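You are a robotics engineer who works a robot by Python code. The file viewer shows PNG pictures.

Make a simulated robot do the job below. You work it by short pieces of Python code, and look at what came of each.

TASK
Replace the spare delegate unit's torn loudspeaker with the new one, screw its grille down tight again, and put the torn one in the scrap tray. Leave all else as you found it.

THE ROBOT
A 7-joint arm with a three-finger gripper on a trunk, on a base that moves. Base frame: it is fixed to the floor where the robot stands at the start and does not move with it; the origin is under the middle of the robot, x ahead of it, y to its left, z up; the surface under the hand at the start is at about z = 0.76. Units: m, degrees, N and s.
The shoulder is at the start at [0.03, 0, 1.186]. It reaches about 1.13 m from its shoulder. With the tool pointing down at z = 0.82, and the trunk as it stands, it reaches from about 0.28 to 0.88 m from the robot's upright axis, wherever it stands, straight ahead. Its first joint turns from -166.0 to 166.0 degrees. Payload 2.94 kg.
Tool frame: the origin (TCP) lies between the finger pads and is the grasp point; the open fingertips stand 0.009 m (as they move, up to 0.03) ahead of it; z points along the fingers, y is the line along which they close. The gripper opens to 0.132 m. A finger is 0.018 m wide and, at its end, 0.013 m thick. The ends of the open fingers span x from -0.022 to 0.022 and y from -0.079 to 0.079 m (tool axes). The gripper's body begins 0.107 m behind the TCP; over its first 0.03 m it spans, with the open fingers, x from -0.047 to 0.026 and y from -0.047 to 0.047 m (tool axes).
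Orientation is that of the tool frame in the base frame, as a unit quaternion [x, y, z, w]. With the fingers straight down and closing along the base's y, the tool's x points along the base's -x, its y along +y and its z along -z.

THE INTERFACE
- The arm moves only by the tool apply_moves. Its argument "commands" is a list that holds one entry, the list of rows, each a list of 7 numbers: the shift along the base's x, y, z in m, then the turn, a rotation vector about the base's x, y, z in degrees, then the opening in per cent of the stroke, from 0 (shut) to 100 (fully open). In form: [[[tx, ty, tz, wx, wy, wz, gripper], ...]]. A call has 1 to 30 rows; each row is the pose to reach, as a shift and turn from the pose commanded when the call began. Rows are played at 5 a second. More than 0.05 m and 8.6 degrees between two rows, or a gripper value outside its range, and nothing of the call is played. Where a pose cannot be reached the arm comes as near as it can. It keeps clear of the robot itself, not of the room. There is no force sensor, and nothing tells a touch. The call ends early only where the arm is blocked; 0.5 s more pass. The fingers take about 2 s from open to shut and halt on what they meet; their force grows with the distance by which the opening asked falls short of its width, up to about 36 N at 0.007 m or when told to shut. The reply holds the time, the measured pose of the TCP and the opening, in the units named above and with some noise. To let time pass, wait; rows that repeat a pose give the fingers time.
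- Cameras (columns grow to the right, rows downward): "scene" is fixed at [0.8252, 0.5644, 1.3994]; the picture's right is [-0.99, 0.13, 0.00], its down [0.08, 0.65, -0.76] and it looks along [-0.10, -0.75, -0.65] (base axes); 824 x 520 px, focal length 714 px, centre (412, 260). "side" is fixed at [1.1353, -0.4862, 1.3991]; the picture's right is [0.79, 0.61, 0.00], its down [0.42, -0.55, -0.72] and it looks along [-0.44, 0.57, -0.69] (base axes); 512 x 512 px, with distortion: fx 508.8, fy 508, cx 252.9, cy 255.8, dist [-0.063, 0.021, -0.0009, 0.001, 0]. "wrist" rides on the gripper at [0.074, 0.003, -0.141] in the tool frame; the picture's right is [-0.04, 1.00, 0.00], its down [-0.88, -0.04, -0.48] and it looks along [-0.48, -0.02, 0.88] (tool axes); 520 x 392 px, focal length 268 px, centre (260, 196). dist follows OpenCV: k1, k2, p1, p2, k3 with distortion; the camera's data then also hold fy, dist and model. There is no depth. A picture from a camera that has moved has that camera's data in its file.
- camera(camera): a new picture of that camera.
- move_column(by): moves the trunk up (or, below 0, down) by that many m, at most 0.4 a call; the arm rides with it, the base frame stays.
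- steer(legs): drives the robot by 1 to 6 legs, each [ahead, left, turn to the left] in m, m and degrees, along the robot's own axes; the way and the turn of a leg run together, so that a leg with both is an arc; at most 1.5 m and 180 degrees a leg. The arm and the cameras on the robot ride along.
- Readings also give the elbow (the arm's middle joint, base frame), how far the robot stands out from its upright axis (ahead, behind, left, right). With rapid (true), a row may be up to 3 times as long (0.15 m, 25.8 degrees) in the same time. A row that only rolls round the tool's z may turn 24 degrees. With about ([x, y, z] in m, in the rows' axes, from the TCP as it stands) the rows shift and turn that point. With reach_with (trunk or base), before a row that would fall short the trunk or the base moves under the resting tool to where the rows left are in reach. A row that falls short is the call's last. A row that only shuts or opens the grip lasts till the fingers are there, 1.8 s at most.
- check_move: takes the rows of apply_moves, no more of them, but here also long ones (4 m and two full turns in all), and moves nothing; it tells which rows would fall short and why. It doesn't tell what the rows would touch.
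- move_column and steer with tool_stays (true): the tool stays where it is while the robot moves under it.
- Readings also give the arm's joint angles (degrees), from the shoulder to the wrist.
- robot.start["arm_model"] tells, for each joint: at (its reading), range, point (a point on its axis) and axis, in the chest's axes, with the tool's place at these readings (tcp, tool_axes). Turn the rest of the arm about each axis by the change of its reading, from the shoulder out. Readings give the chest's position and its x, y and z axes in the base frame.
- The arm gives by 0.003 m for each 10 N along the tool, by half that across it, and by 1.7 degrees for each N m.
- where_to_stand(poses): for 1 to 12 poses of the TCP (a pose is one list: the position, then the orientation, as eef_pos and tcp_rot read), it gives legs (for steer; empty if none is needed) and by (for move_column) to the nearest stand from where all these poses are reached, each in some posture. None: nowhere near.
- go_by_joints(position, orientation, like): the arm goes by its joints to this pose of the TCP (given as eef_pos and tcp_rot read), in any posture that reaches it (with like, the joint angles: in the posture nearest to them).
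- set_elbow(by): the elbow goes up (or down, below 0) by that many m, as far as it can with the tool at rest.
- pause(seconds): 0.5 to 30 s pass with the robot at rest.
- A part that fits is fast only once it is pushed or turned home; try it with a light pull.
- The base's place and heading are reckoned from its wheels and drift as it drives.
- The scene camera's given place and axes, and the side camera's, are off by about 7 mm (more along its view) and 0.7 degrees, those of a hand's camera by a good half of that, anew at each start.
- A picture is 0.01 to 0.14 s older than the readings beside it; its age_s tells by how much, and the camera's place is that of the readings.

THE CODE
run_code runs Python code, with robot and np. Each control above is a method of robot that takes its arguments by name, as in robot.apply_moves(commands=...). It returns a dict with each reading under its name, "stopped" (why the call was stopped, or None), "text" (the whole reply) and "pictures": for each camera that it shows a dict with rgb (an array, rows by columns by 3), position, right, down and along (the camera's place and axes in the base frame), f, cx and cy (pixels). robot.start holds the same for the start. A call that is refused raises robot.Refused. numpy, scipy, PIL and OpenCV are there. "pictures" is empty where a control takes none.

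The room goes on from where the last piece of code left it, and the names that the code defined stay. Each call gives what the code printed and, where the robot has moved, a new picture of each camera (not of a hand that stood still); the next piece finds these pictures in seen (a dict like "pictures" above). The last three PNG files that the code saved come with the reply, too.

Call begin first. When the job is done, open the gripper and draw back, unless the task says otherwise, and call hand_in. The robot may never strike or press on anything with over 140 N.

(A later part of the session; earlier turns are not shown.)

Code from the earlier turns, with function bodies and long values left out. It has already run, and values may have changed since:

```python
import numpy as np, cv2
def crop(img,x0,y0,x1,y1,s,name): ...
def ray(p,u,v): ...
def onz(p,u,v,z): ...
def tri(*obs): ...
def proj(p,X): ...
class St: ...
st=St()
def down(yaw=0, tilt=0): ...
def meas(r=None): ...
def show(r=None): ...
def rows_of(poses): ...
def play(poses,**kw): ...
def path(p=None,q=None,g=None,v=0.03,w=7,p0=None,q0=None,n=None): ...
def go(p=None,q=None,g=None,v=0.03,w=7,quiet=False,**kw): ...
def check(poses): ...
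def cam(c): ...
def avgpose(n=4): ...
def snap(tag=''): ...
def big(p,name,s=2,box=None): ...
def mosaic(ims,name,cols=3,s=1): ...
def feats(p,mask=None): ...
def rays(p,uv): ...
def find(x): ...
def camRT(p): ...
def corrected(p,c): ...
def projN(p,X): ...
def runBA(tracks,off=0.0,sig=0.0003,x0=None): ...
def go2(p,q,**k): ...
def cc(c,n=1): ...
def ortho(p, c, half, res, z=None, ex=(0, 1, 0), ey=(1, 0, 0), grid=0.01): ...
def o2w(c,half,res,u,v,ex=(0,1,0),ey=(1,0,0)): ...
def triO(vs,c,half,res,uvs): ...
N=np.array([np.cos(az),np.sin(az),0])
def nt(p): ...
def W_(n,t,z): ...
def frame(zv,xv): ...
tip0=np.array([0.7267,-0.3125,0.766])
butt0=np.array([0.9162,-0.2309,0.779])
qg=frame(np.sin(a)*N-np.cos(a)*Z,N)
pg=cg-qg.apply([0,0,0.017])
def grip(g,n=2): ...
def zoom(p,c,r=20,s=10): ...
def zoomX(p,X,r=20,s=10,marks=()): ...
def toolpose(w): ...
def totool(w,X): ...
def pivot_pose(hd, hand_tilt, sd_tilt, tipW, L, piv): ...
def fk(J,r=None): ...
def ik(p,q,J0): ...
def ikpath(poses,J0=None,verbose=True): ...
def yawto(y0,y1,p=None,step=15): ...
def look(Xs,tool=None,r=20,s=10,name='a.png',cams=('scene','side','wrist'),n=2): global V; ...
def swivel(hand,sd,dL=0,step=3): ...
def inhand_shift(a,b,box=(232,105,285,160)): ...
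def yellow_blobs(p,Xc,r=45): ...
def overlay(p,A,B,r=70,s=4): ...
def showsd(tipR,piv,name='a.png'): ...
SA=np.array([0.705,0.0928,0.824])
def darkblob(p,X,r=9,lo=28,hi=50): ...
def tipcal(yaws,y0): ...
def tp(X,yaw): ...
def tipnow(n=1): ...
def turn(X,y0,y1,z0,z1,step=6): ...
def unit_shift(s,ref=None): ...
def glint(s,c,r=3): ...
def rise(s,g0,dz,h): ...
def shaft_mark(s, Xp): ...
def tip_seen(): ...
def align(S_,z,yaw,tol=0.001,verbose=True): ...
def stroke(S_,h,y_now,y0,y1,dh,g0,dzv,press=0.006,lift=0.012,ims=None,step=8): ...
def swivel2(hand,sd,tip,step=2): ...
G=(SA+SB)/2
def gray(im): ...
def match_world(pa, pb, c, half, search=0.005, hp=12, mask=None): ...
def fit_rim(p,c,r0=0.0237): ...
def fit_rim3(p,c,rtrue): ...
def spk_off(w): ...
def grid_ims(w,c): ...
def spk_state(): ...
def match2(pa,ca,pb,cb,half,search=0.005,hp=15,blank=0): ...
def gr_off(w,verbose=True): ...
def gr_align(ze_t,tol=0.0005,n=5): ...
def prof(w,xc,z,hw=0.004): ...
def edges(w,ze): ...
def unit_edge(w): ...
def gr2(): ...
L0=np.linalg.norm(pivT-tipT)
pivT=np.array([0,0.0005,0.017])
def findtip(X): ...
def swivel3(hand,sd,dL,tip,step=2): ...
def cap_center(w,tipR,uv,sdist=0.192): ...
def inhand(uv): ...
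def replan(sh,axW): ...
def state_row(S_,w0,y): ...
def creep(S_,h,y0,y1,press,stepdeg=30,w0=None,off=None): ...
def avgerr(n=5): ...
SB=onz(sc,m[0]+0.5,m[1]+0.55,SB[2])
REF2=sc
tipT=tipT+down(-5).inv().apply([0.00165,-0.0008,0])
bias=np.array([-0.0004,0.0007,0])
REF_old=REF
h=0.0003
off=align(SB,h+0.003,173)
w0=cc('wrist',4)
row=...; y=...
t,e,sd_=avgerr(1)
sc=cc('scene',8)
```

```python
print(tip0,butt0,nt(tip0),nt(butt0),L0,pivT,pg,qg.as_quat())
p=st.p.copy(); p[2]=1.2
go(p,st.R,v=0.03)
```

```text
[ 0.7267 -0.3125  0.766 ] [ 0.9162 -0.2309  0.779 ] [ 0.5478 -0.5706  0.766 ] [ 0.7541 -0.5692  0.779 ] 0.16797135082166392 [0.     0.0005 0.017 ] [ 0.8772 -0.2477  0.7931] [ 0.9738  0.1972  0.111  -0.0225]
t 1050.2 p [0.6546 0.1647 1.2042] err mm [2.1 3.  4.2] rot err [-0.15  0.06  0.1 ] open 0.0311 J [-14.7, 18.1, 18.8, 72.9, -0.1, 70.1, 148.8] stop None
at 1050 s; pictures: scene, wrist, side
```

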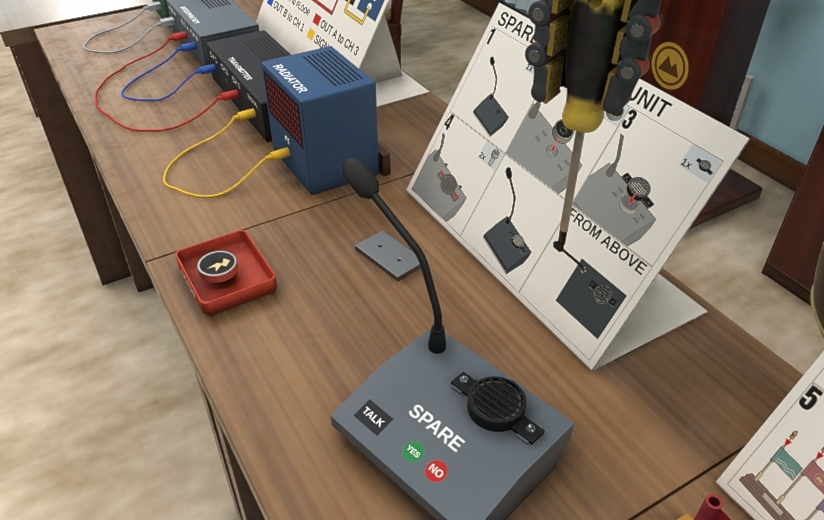

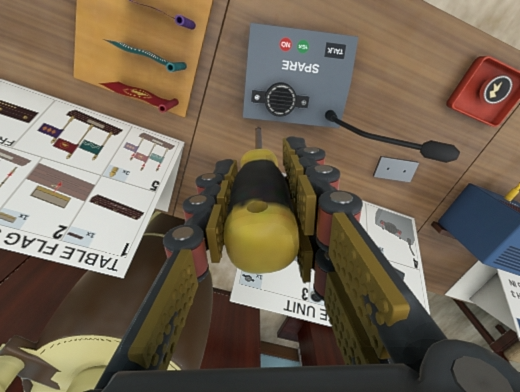

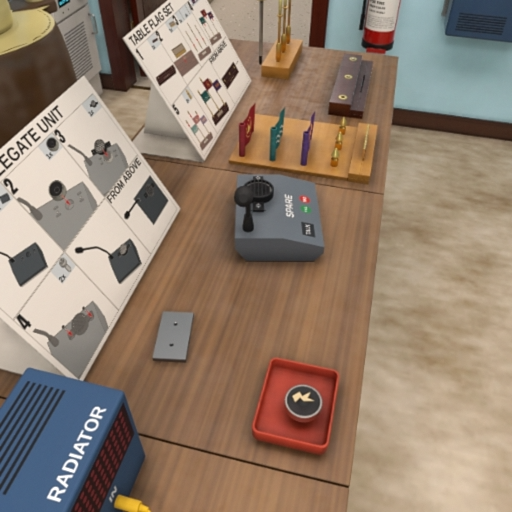

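```python
go(W_(0.60,-0.17,1.20),down(-134.2),v=0.03)
yawto(-134.2,-150)
hd=N; tipW=W_(0.554,-0.57,0.759)
go(W_(0.57,-0.52,1.2),down(-157),v=0.03)
pivT=np.array([-0.002,0,0.0]); L0=0.154
p1,q1=pivot_pose(hd,-6,-6,tipW,L0,pivT); print(p1,nt(p1),nt(p1+q1.apply(tipT)))
for hand in (4,7,10,13):
    ps=[(p1+[0,0,0.1],q1,st.g),(p1,q1,st.g)]+[(*pivot_pose(hd,a,b,tipW,L0,pivT),st.g) for a,b in ((2,-20),(min(hand,8),-35),(hand,-55),(hand,-78))]
    rows=[[float(x) for x in r] for r in rows_of(ps)]
    print(hand,robot.check_move(commands=[rows])['text'][:400])
```

```text
t 1052.1 p [0.6192 0.0794 1.2005] err mm [0.3 2.5 0.5] rot err [-0.15  0.06  0.1 ] open 0.0311 J [-7.6, 10.3, 21.5, 81.4, -0.1, 66.8, 141.7] stop None
t 1053.7 p [0.6189 0.0784 1.2007] err mm [0.  1.5 0.7] rot err [-0.23  0.41  0.38] open 0.0311 J [-7.5, 10.4, 21.5, 81.4, -0.1, 66.8, 157.2] stop None
t 1057.3 p [ 0.7303 -0.2588  1.2018] err mm [ 2.9 -1.6  1.8] rot err [-0.18  0.31  0.18] open 0.0311 J [20.3, 36.1, 11.6, 53.0, -0.1, 79.2, 136.5] stop None
[ 0.7488 -0.3025  0.9119] [ 0.5721 -0.57    0.9119] [ 0.5535 -0.5684  0.7592]
4 would fall short: row 6 (row 6: the arm is stretched; short by 0.024 m and 0.0 degrees; the last pose is in reach with the trunk moved by -0.1 m; with reach_with the robot looks for a place from which the rows are in reach)
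7 every row is in reach
10 every row is in reach
13 every row is in reach
at 1057 s; pictures: scene, wrist, side
```

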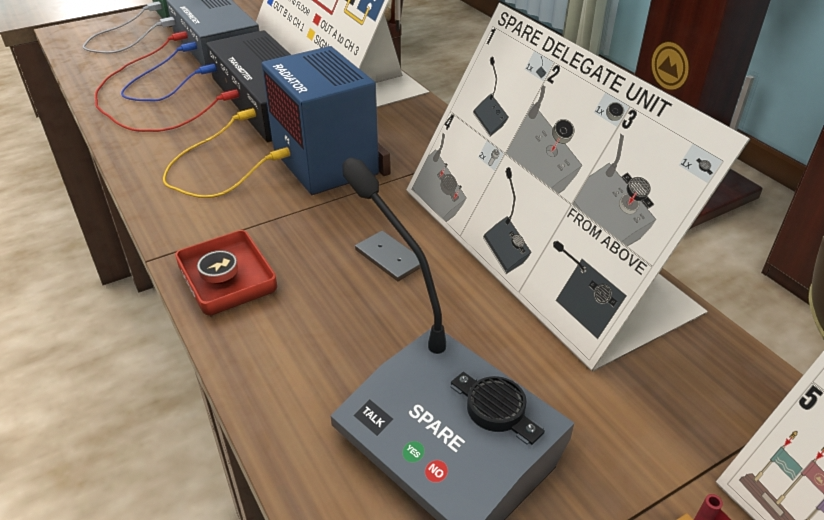

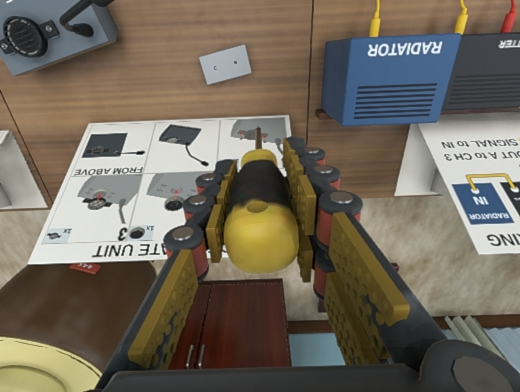

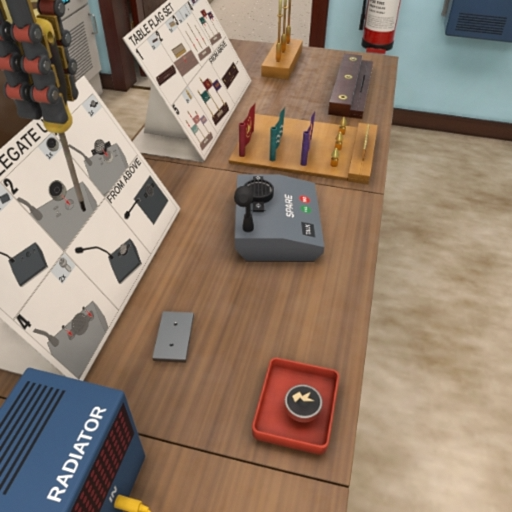

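```python
go(p1+[0,0,0.2],q1,v=0.02,w=3)
go(p1+[0,0,0.03],q1,v=0.02)
go(p1+[0,0,0.008],q1,v=0.005)
t,e=tipnow(); print(nt(t),e)
s1=cc('scene',3); s2=cc('side',3)
mosaic([zoomX(v,t,50,5,[(t,(0,255,0)),(tipW,(255,0,0))]) for v in (s1,s2)],'a.png',2,1)
```

```text
t 1059.8 p [ 0.7493 -0.3011  1.1119] err mm [ 0.5  1.4 -0. ] rot err [-0.16 -0.06  0.34] open 0.0311 J [21.3, 48.3, 10.3, 44.9, -4.3, 80.4, 136.3] stop None
t 1062.4 p [ 0.7506 -0.3021  0.9433] err mm [1.8 0.4 1.4] rot err [-0.07  0.07  0.33] open 0.0311 J [21.3, 54.8, 16.4, 46.4, -4.6, 66.3, 137.5] stop None
t 1063.7 p [ 0.7499 -0.3022  0.9202] err mm [1.1 0.3 0.3] rot err [-0.07  0.07  0.33] open 0.0311 J [21.4, 56.3, 16.9, 46.0, -4.6, 64.7, 137.5] stop None
[ 0.5537 -0.5704  0.7681] [-0.0976  0.0472  0.2787]
at 1064 s; pictures: scene, wrist, side, a.png
```

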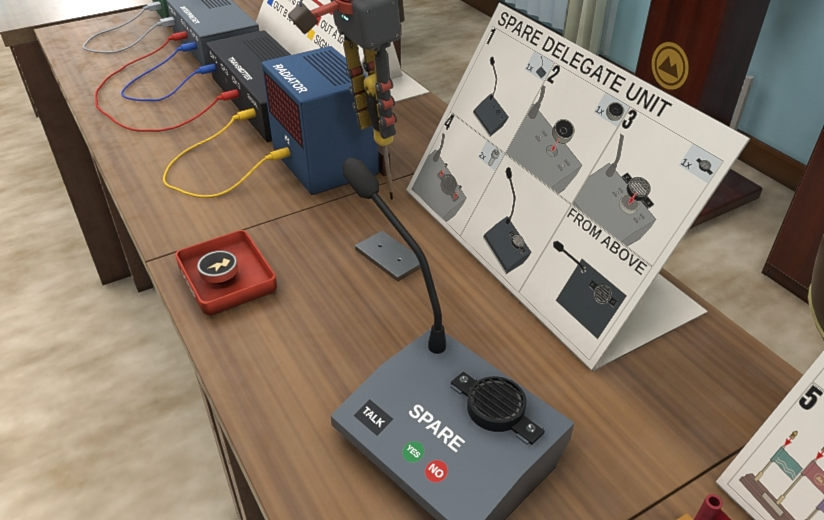

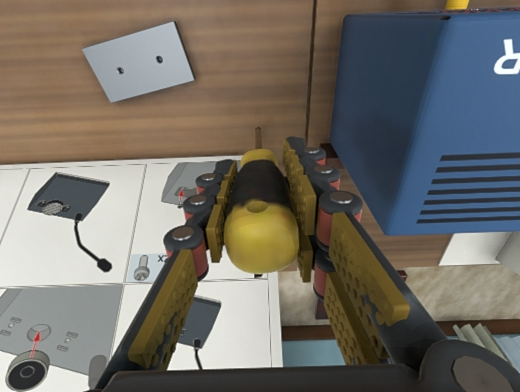

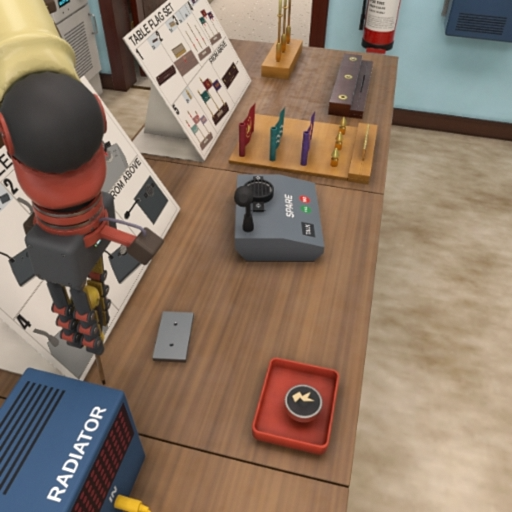

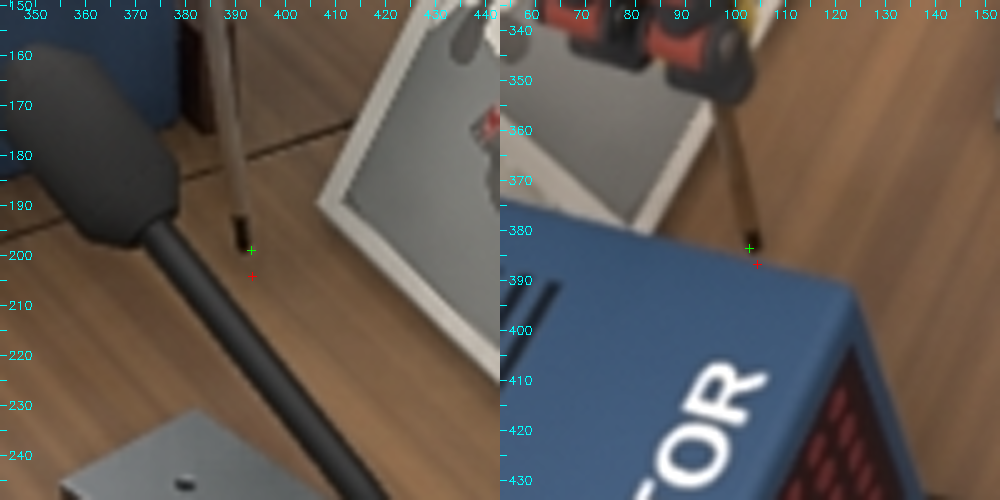

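```python
go(p1+[0,0,-0.002],q1,v=0.003)
grip(20,3)
go(p1+[0,0,-0.005],q1,v=0.002)
pv=dict(hand=-6,sd=-6,L=L0,piv=pivT,tip=tipW+[0,0,-0.005])
swivel(2,-20)
def chk(name='a.png'):
    global V
    V={c:cc(c,3) for c in ('scene','side','wrist')}
    showsd(tipW+[0.002,0,0.001],pivT,name)
chk()
```

```text
t 1064.8 p [ 0.7506 -0.3026  0.9124] err mm [ 1.8 -0.1  2.5] rot err [-0.09  0.19  0.33] open 0.0311 J [21.3, 57.1, 16.9, 45.6, -4.7, 64.5, 137.7] stop None
t 1065.5 p [ 0.7508 -0.3025  0.9124] err mm [ 2.  -0.   2.5] rot err [-0.09  0.19  0.33] open 0.0311 J [21.3, 57.2, 16.8, 45.5, -4.8, 64.6, 137.7] stop None
t 1066.1 p [ 0.7508 -0.3024  0.9124] err mm [2.  0.1 5.5] rot err [-0.09  0.19  0.33] open 0.0311 J [21.3, 57.5, 16.7, 45.2, -4.8, 64.8, 137.7] stop None
t 1067.5 p [ 0.7847 -0.286   0.9021] err mm [2.2 2.2 3.3] rot err [-0.26  0.43  0.28] open 0.0309 J [21.2, 57.9, 17.3, 44.5, 1.3, 58.8, 135.0] stop None
L 0.15183826915381607 offset deg 22.41122526057246 y -0.0006862132513843086
at 1068 s; pictures: scene, wrist, side, a.png
```

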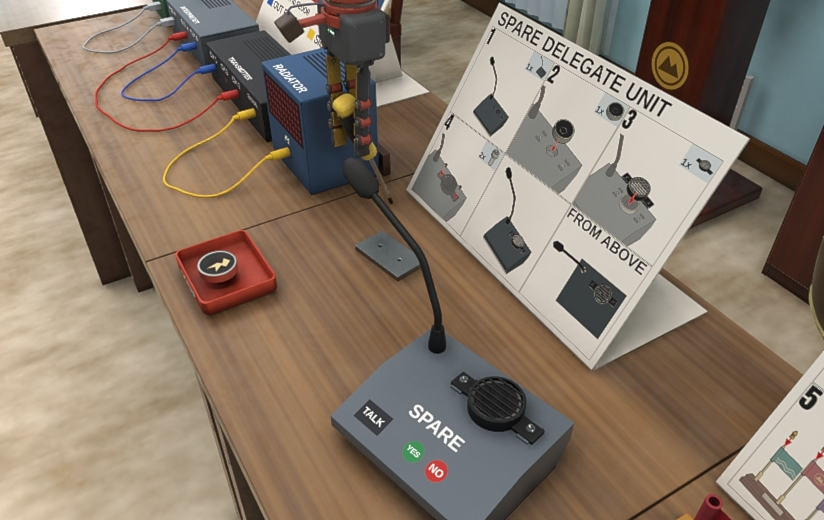

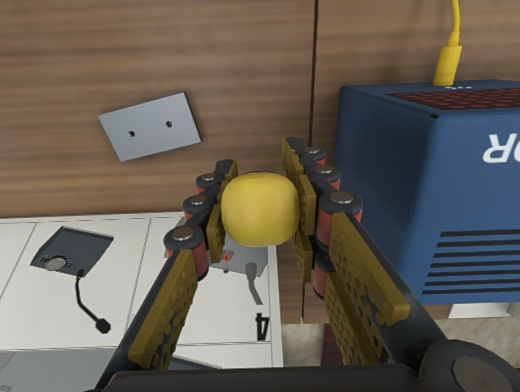

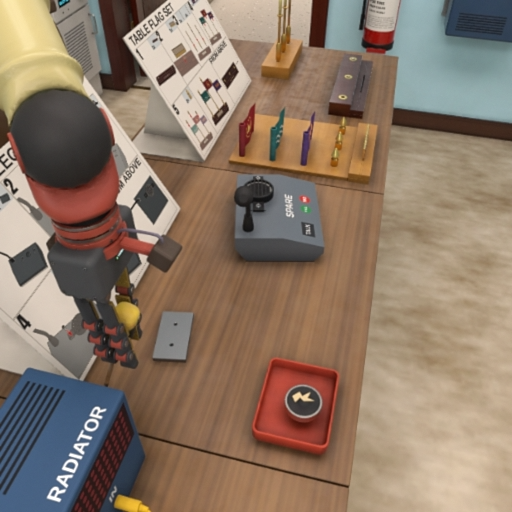

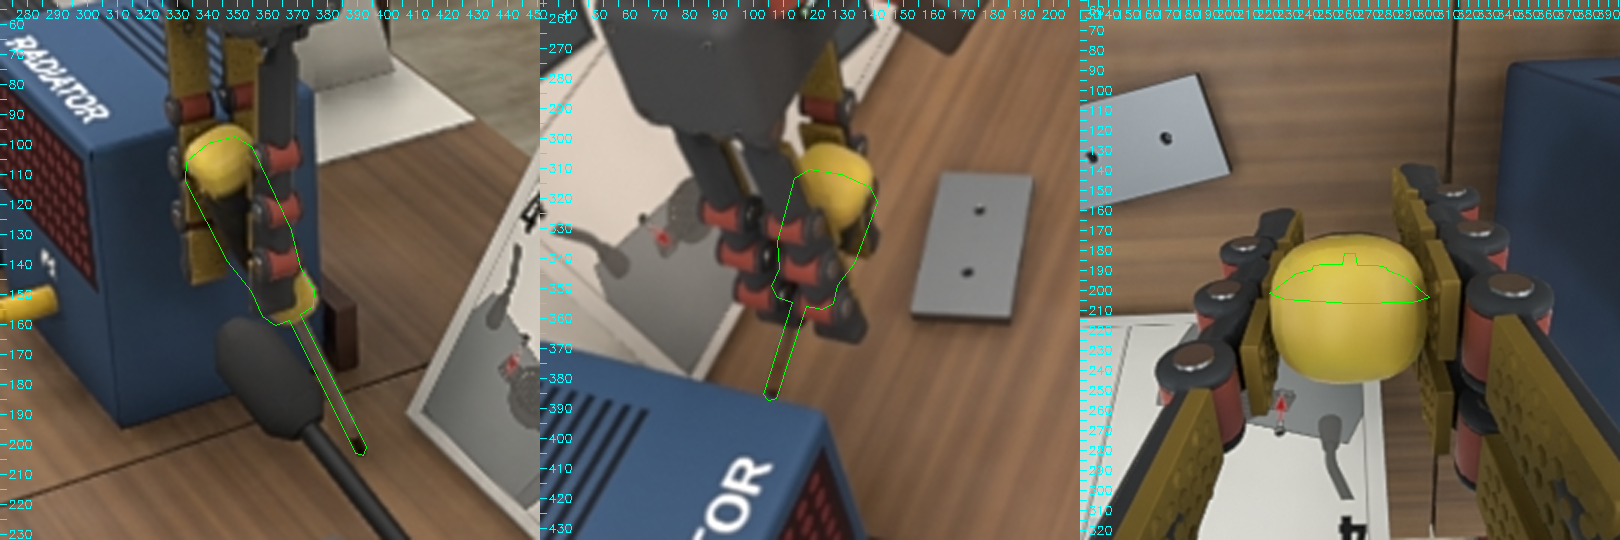

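```python
swivel(7,-35); chk('a.png')
swivel2(9,-55,tipW+[0,0,-0.001]); chk('b.png')
```

```text
t 1069.0 p [ 0.8158 -0.2738  0.8814] err mm [0.5 0.6 1. ] rot err [-0.13  0.54  0.11] open 0.0305 J [20.7, 61.2, 16.9, 41.7, 5.5, 55.4, 133.3] stop None
L 0.14822559452739198 offset deg 41.93773388816037 y 0.0005011026372375416
t 1071.5 p [ 0.8518 -0.2575  0.8479] err mm [1.6 2.1 1.3] rot err [-0.1   0.67  0.25] open 0.0307 J [19.3, 70.5, 12.7, 33.8, 6.9, 56.7, 134.1] stop None
L 0.1534325016599106 offset deg 63.90961898590335 y 0.00019141340659834183
at 1071 s; pictures: scene, wrist, side, a.png, b.png
```

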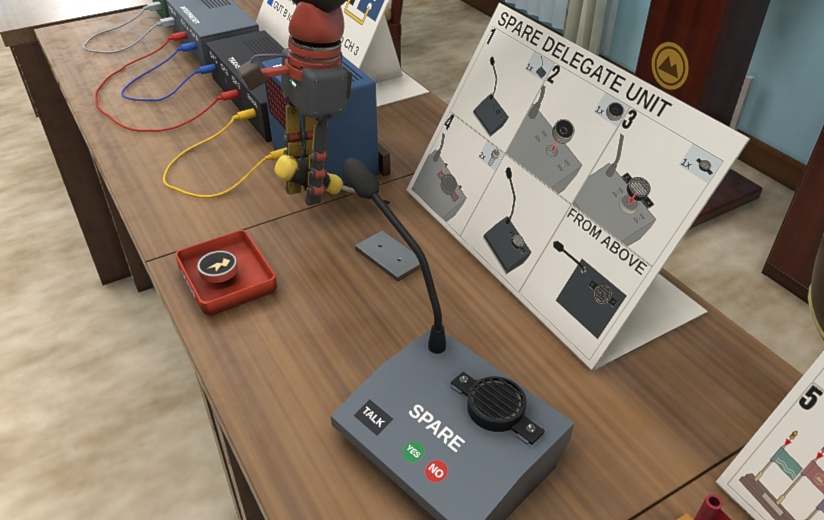

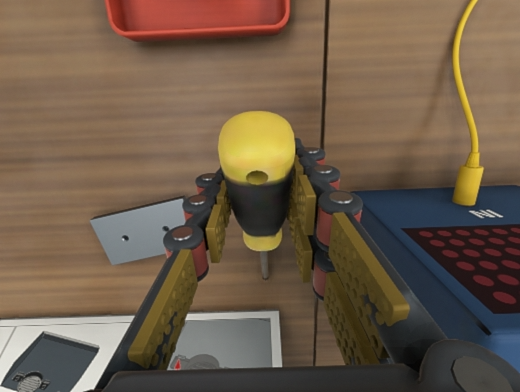

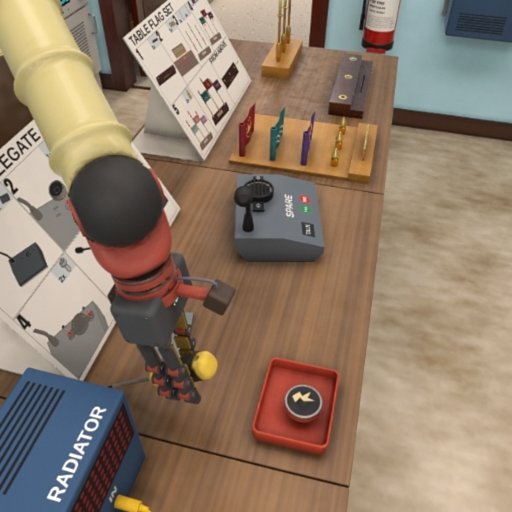

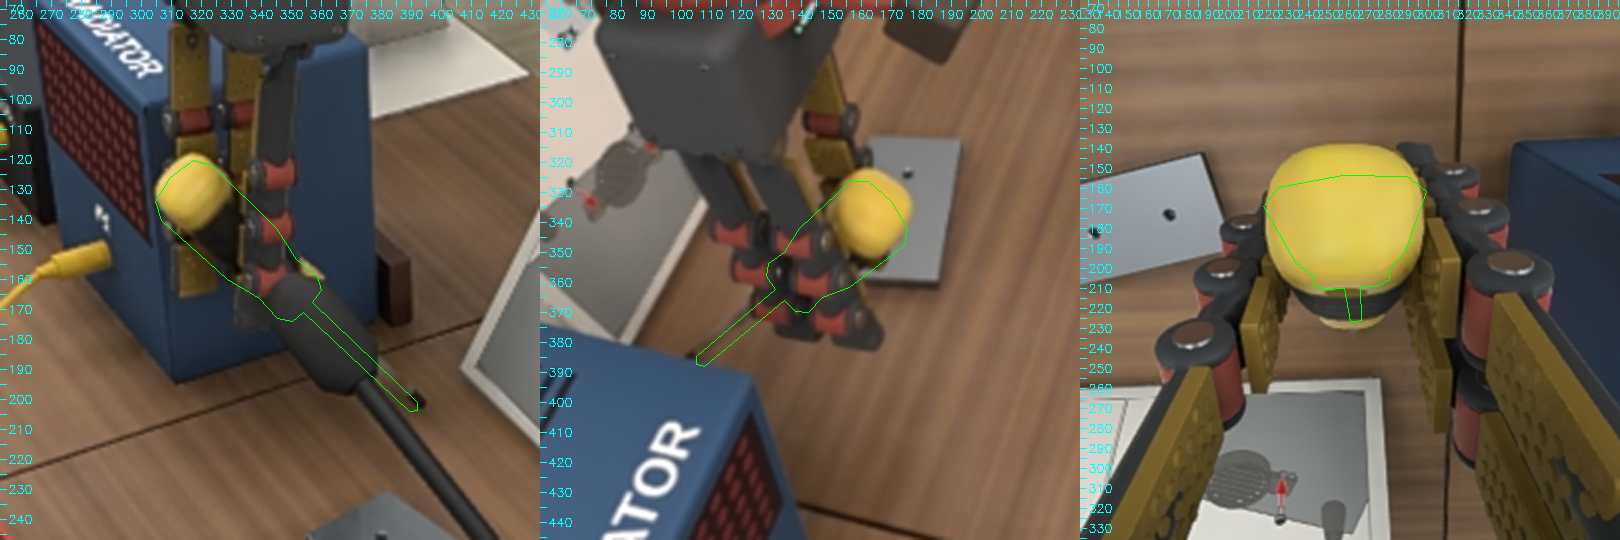

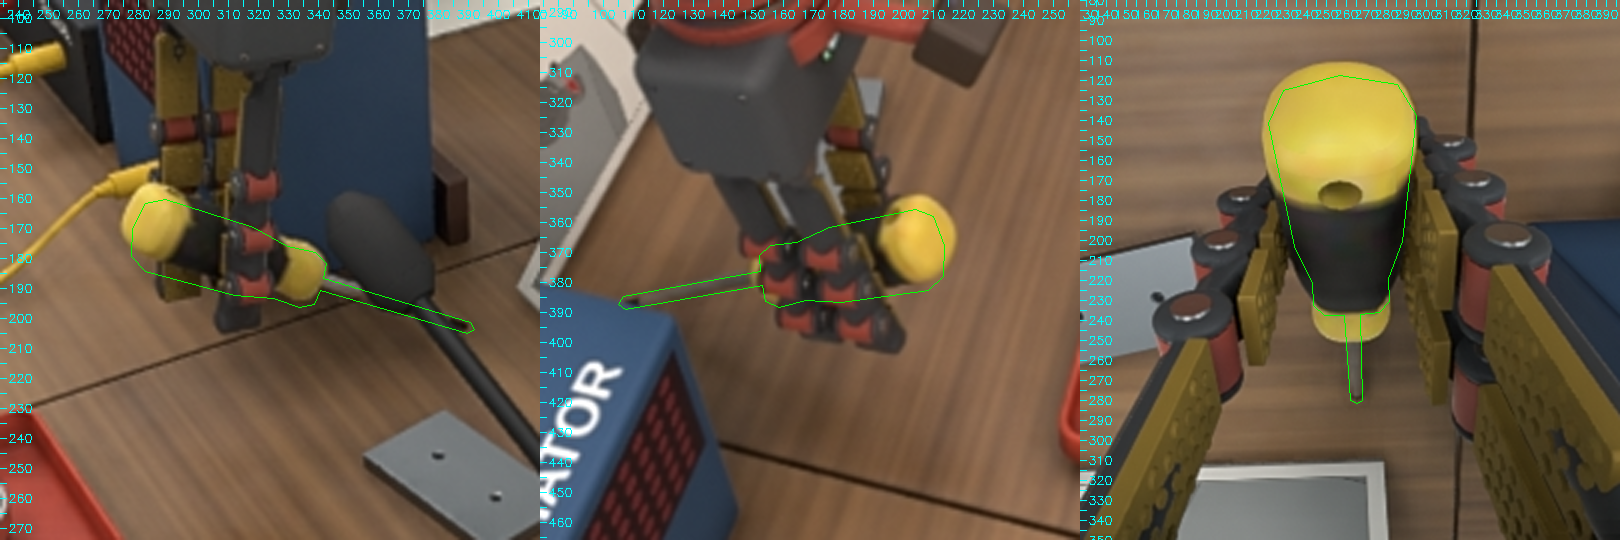

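```python
swivel2(8.5,-72,tipW+[0,0,0.001])
p=st.p.copy(); print(p)
p2,q2=pivot_pose(hd,8.5,-78,tipW+[0,0,0.001],L0,pivT); p2[2]=0.7935
go(p2,q2,v=0.003)
chk('a.png')
p,q=toolpose(V['wrist']); print(p,nt(p))
```

```text
t 1074.4 p [ 0.8702 -0.2519  0.8089] err mm [ 1.3 -0.2  1. ] rot err [0.1  0.21 0.14] open 0.0307 J [18.5, 80.8, 7.3, 25.8, 6.7, 59.7, 135.5] stop None
[ 0.8689 -0.2517  0.8079]
t 1075.7 p [ 0.8737 -0.2487  0.7955] err mm [1.  1.4 2. ] rot err [0.11 0.68 0.27] open 0.0305 J [18.2, 85.5, 4.4, 22.4, 6.3, 61.6, 136.1] stop None
L 0.1548234065229032 offset deg 84.69244237859417 y -0.0017195287865503608
[ 0.8752 -0.2512  0.7959] [ 0.7085 -0.572   0.7959]
at 1076 s; pictures: scene, wrist, side, a.png
```

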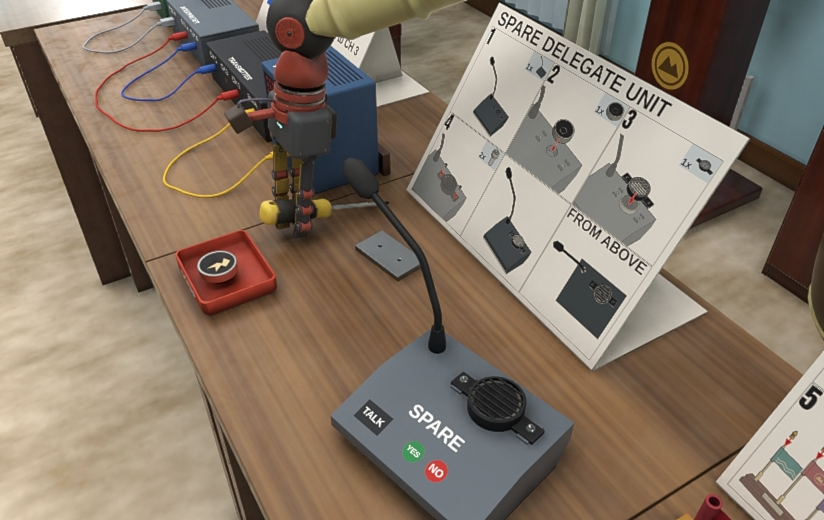

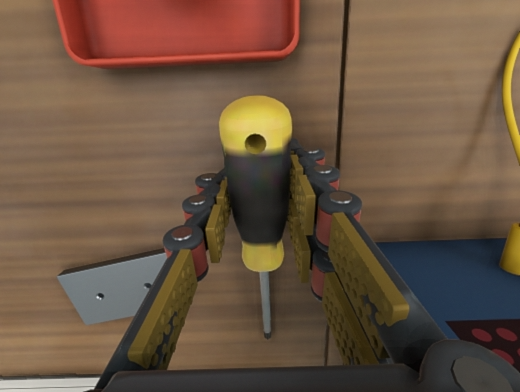

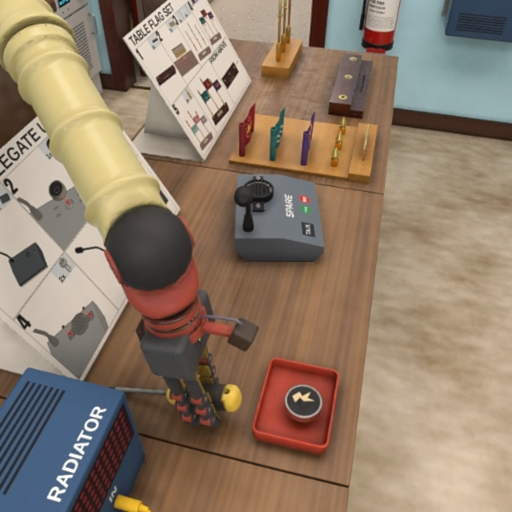

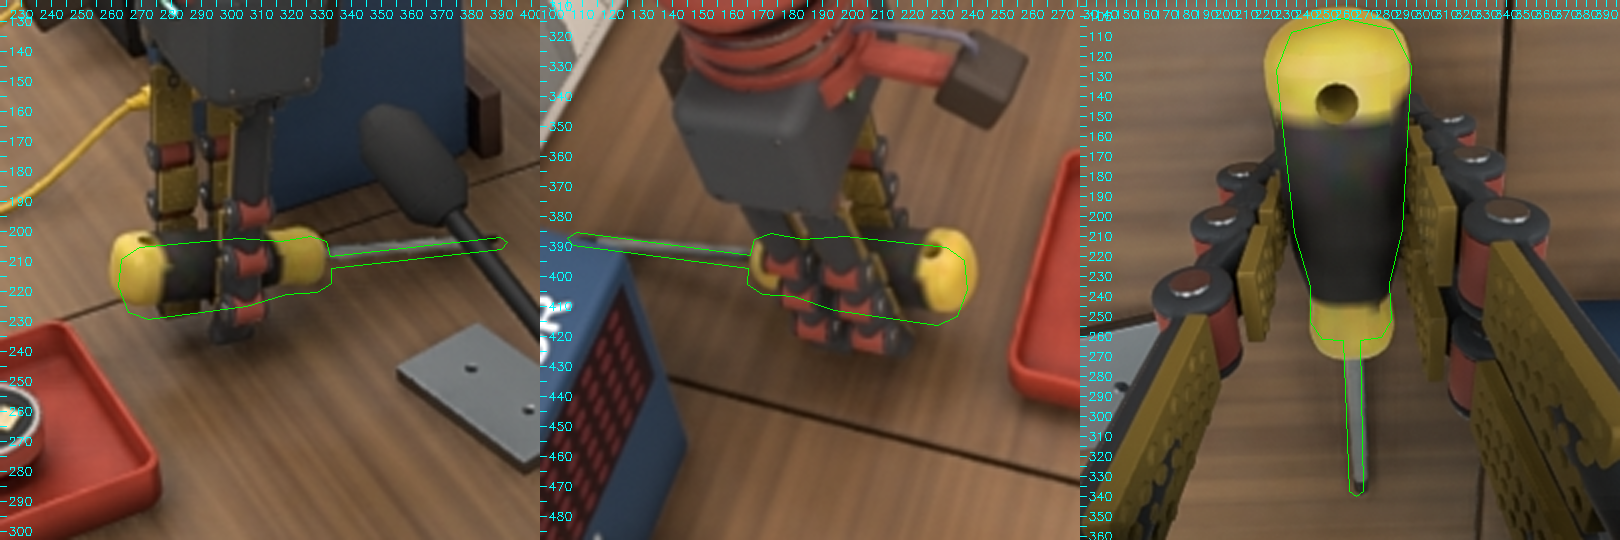

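```python
p2[2]=0.7912
go(p2,q2,v=0.002)
wA=cc('wrist',3); box=(236,128,276,160)
for X in np.arange(22.4,25.6,0.08):
    play([(st.p,st.R,X-2.7)]*2)
    r=play([(st.p,st.R,float(X))]*4)
    w=cc('wrist',1); sh=inhand_shift(wA['rgb'],w['rgb'],box)
    print(round(X,2),r['opening'],sh)
    if np.hypot(sh[0],sh[1])>2.5 or sh[2]<0.8: break
chk('a.png')
```

```text
t 1076.6 p [ 0.8739 -0.2494  0.7937] err mm [1.2 0.7 2.5] rot err [0.26 0.59 0.16] open 0.0305 J [18.2, 85.9, 4.2, 22.1, 6.3, 61.6, 136.1] stop None
22.4 0.0339 (-12.0, -1.6, 0.606)
L 0.1541499339685301 offset deg 85.46711764432844 y -0.0006703534077100331
at 1078 s; pictures: scene, wrist, side, a.png
```

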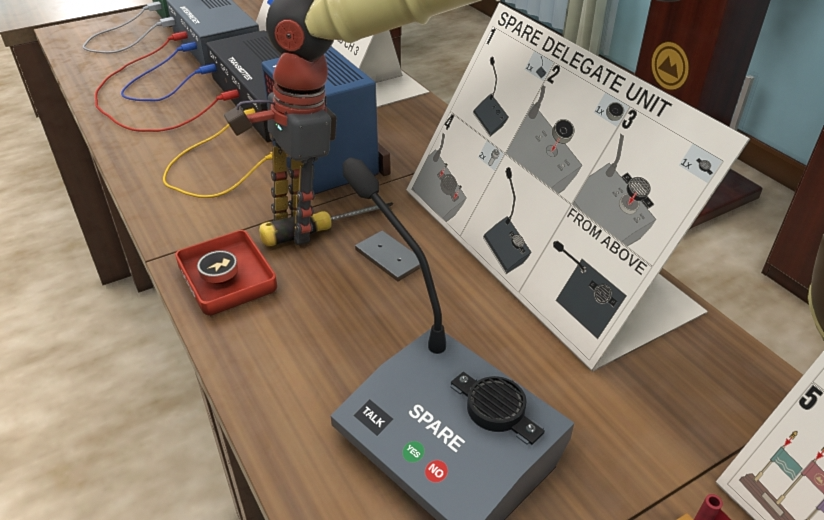

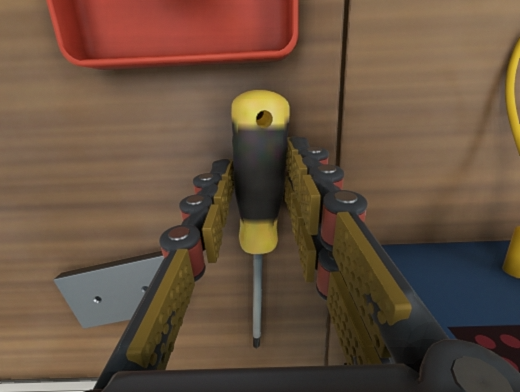

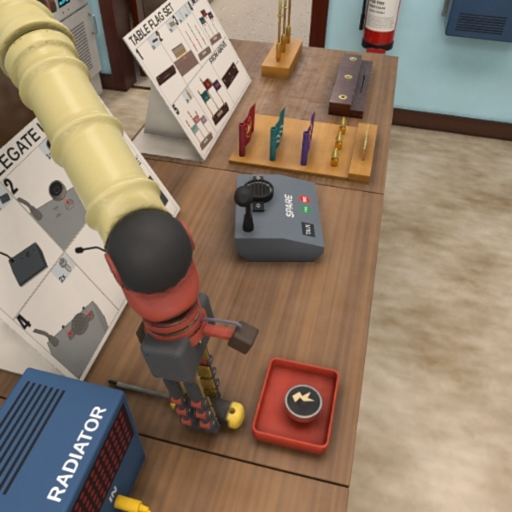

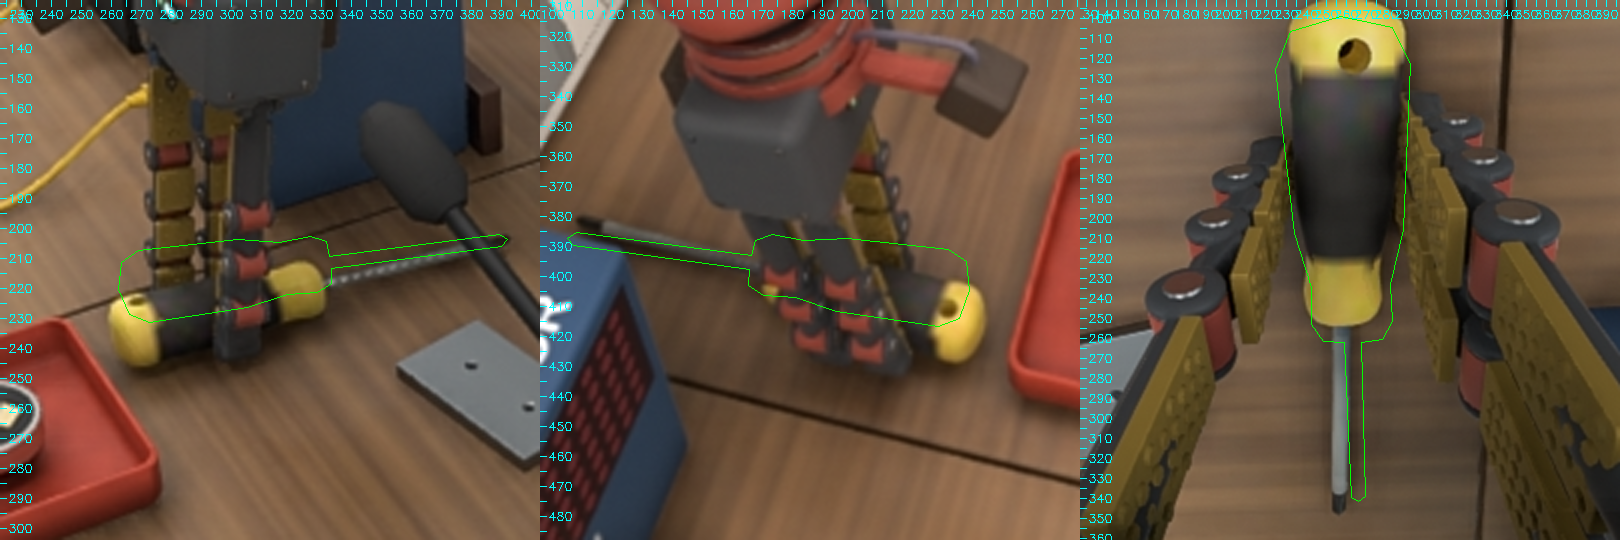

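```python
go(st.p+[0,0,0.002],st.R,v=0.002)
grip(30,3); grip(38,3); grip(45,3)
robot.pause(seconds=1)
zt=st.R.apply([0,0,1])
go(st.p-0.05*zt,st.R,v=0.006)
go(st.p-0.08*zt,st.R,v=0.02)
robot.pause(seconds=1)
V={c:cc(c,3) for c in ('scene','side','wrist')}
mosaic([overlay(V['scene'],tip0,butt0,90,3),overlay(V['side'],tip0,butt0,90,3),overlay(V['wrist'],tip0,butt0,135,2)],'a.png')
```

```text
t 1080.0 p [ 0.8744 -0.2499  0.7945] err mm [1.7 0.2 1.3] rot err [0.06 0.44 0.01] open 0.0339 J [18.3, 85.4, 4.6, 22.5, 6.5, 61.4, 135.9] stop None
t 1082.2 p [ 0.8725 -0.2494  0.7944] err mm [-0.2  0.7  1.2] rot err [0.08 0.33 0.01] open 0.0402 J [18.3, 84.5, 5.4, 23.3, 6.7, 60.4, 135.7] stop None
t 1083.3 p [ 0.8732 -0.2497  0.7941] err mm [0.5 0.4 0.9] rot err [0.31 0.37 0.04] open 0.05 J [18.3, 84.7, 5.1, 23.0, 6.7, 60.8, 135.8] stop None
t 1084.5 p [ 0.8733 -0.2499  0.7943] err mm [0.6 0.2 1.1] rot err [-0.19  0.51  0.1 ] open 0.0589 J [18.2, 84.8, 5.0, 22.9, 6.1, 61.0, 136.1] stop None
t 1087.9 p [ 0.8658 -0.252   0.8439] err mm [-0.1  1.   1.2] rot err [-0.08  0.53  0.11] open 0.0589 J [18.5, 75.4, 8.9, 29.7, 6.2, 59.7, 135.7] stop None
t 1089.1 p [ 0.8543 -0.2558  0.9205] err mm [-0.7  1.8 -1.3] rot err [-0.23  0.15 -0.02] open 0.0589 J [19.0, 65.1, 11.3, 36.8, 6.4, 60.4, 135.1] stop None
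at 1090 s; pictures: scene, wrist, side, a.png
```

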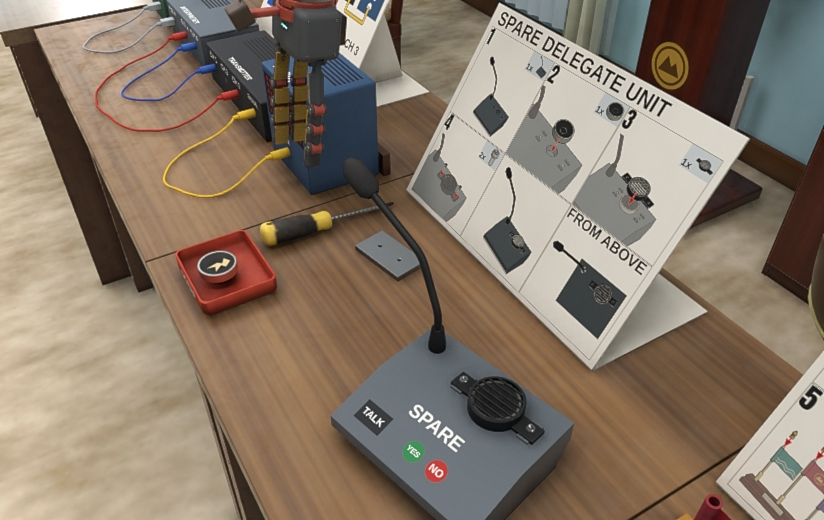

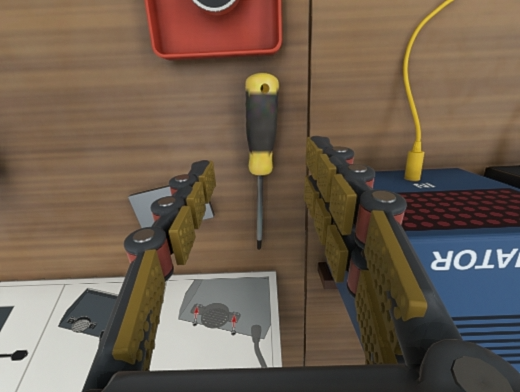

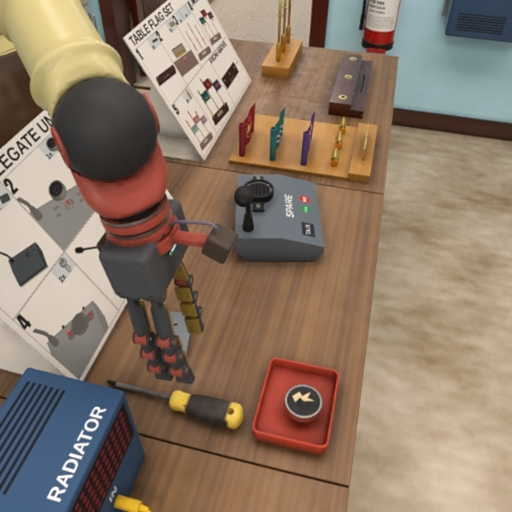

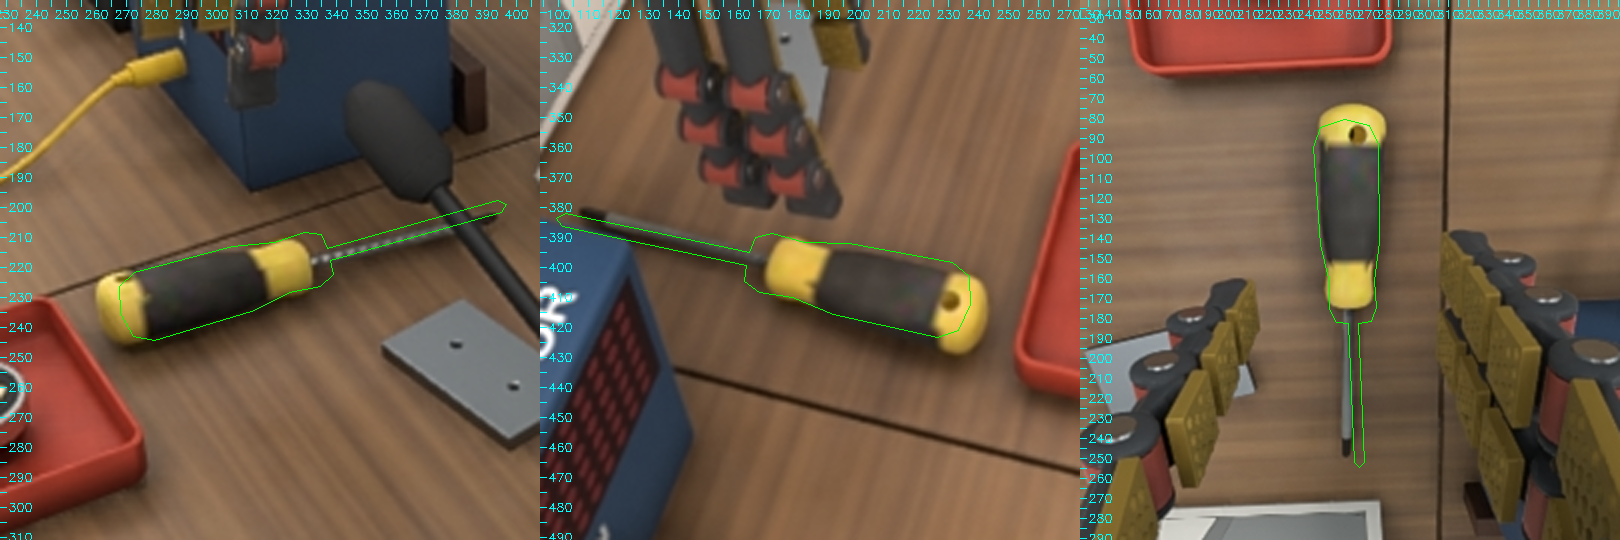

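```python
p=st.p.copy(); p[2]=1.15
go(p,st.R,v=0.03)
grip(100,3)
go(W_(0.62,-0.36,1.2),down(-157),v=0.03)
robot.pause(seconds=1)
V={c:cc(c,6) for c in ('scene','side','wrist')}
from PIL import Image
s0=robot.start['pictures']
Image.fromarray(np.vstack([s0['scene']['rgb'],V['scene']['rgb']])).save('a.png')
Image.fromarray(np.hstack([s0['side']['rgb'],V['side']['rgb']])).save('b.png')
def crop(a,x0,y0,x1,y1,k): return cv2.resize(a[y0:y1,x0:x1],None,fx=k,fy=k,interpolation=cv2.INTER_CUBIC)
A=np.hstack([crop(v['scene']['rgb'],250,195,350,255,6) for v in (s0,V)]); B=np.hstack([crop(v['side']['rgb'],155,380,255,440,6) for v in (s0,V)])
Image.fromarray(np.vstack([A,B])).save('c.png')
```

```text
t 1092.3 p [ 0.8565 -0.2591  1.152 ] err mm [ 1.5 -1.5  2. ] rot err [-0.23  0.15 -0.02] open 0.0589 J [19.2, 61.8, -0.5, 29.2, 5.6, 82.9, 137.4] stop None
t 1094.0 p [ 0.8555 -0.2571  1.1531] err mm [0.5 0.5 3.1] rot err [0.12 0.1  0.14] open 0.1318 J [19.3, 61.3, -0.2, 29.7, 5.8, 82.6, 137.3] stop None
t 1096.8 p [ 0.711  -0.0892  1.2009] err mm [-0.2  1.2  0.9] rot err [-0.05  0.22  0.07] open 0.1318 J [7.6, 25.7, 14.2, 67.3, 0.1, 72.7, 149.3] stop None
at 1098 s; pictures: scene, wrist, side, a.png, b.png, c.png
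```

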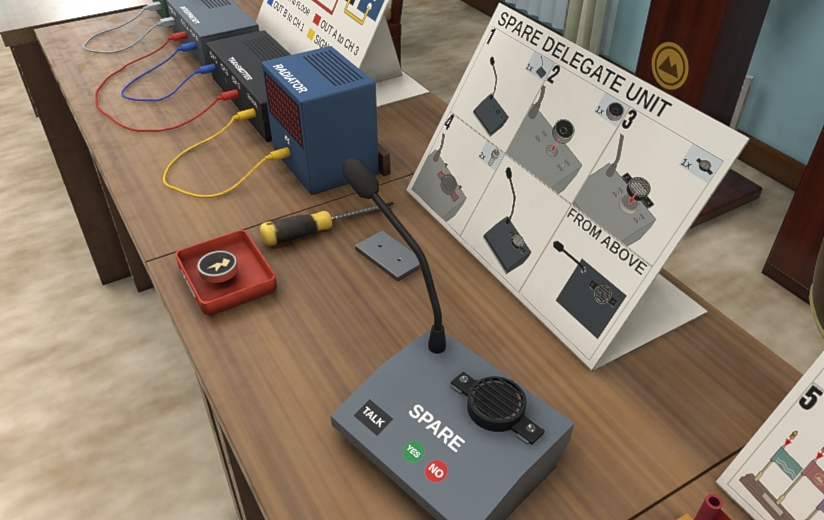

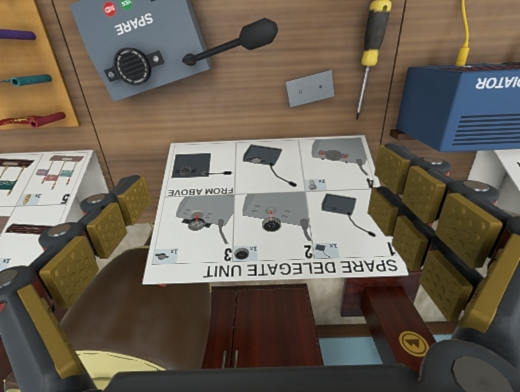

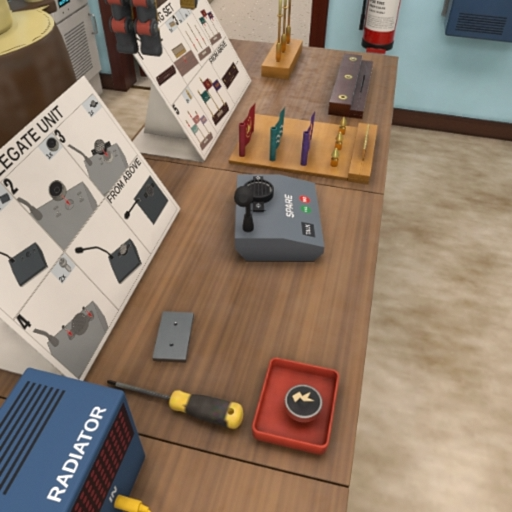

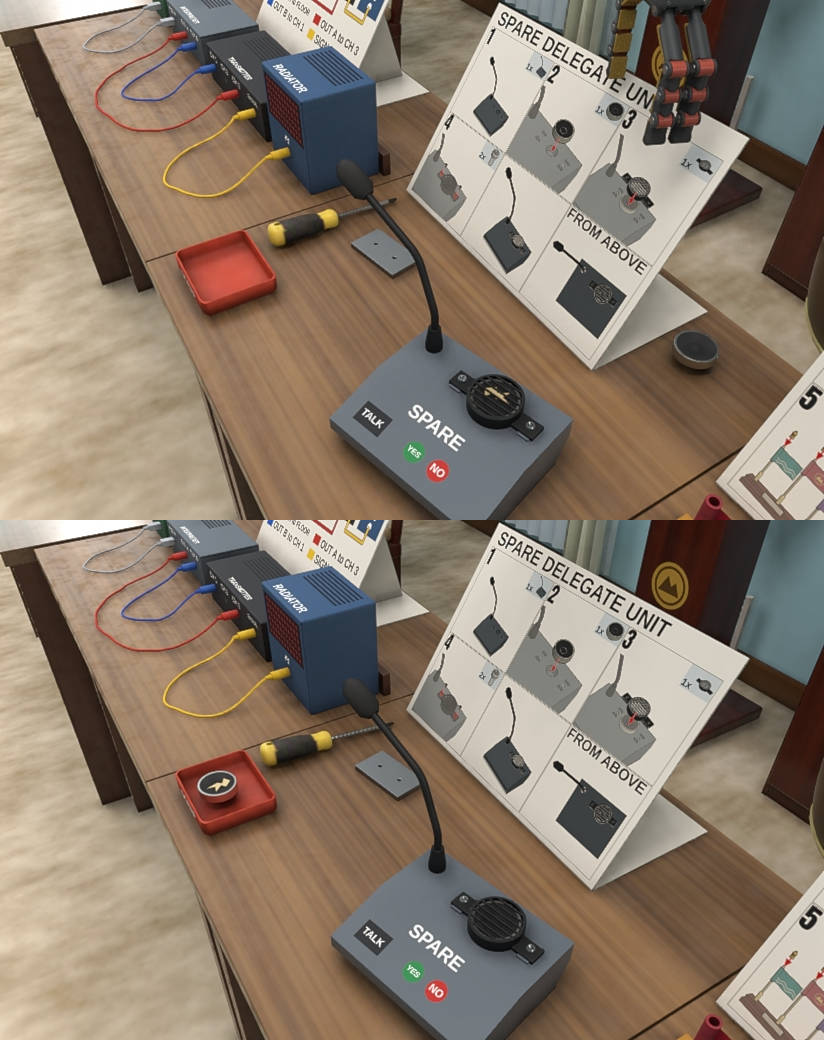

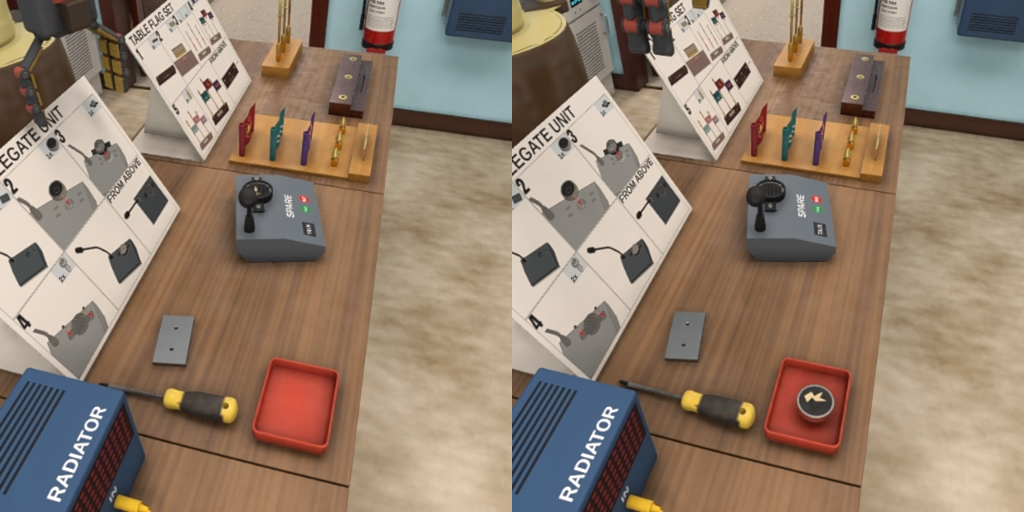

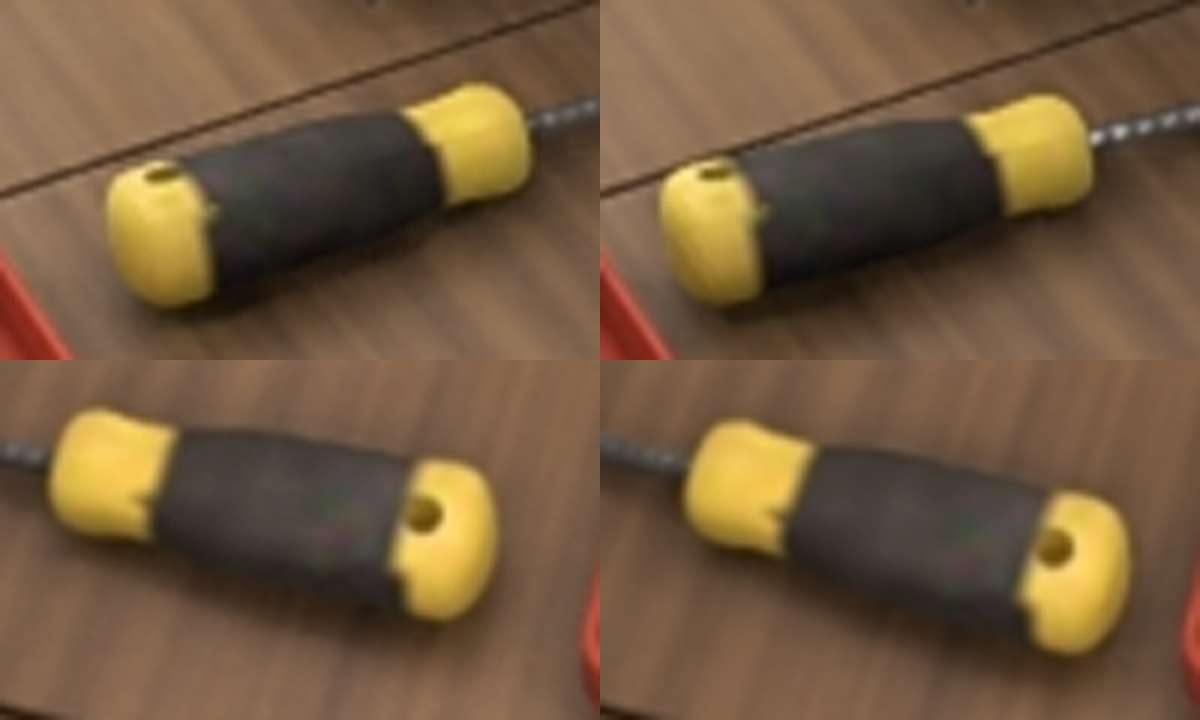

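Request:
hand_in()

```text
Handed in.
```

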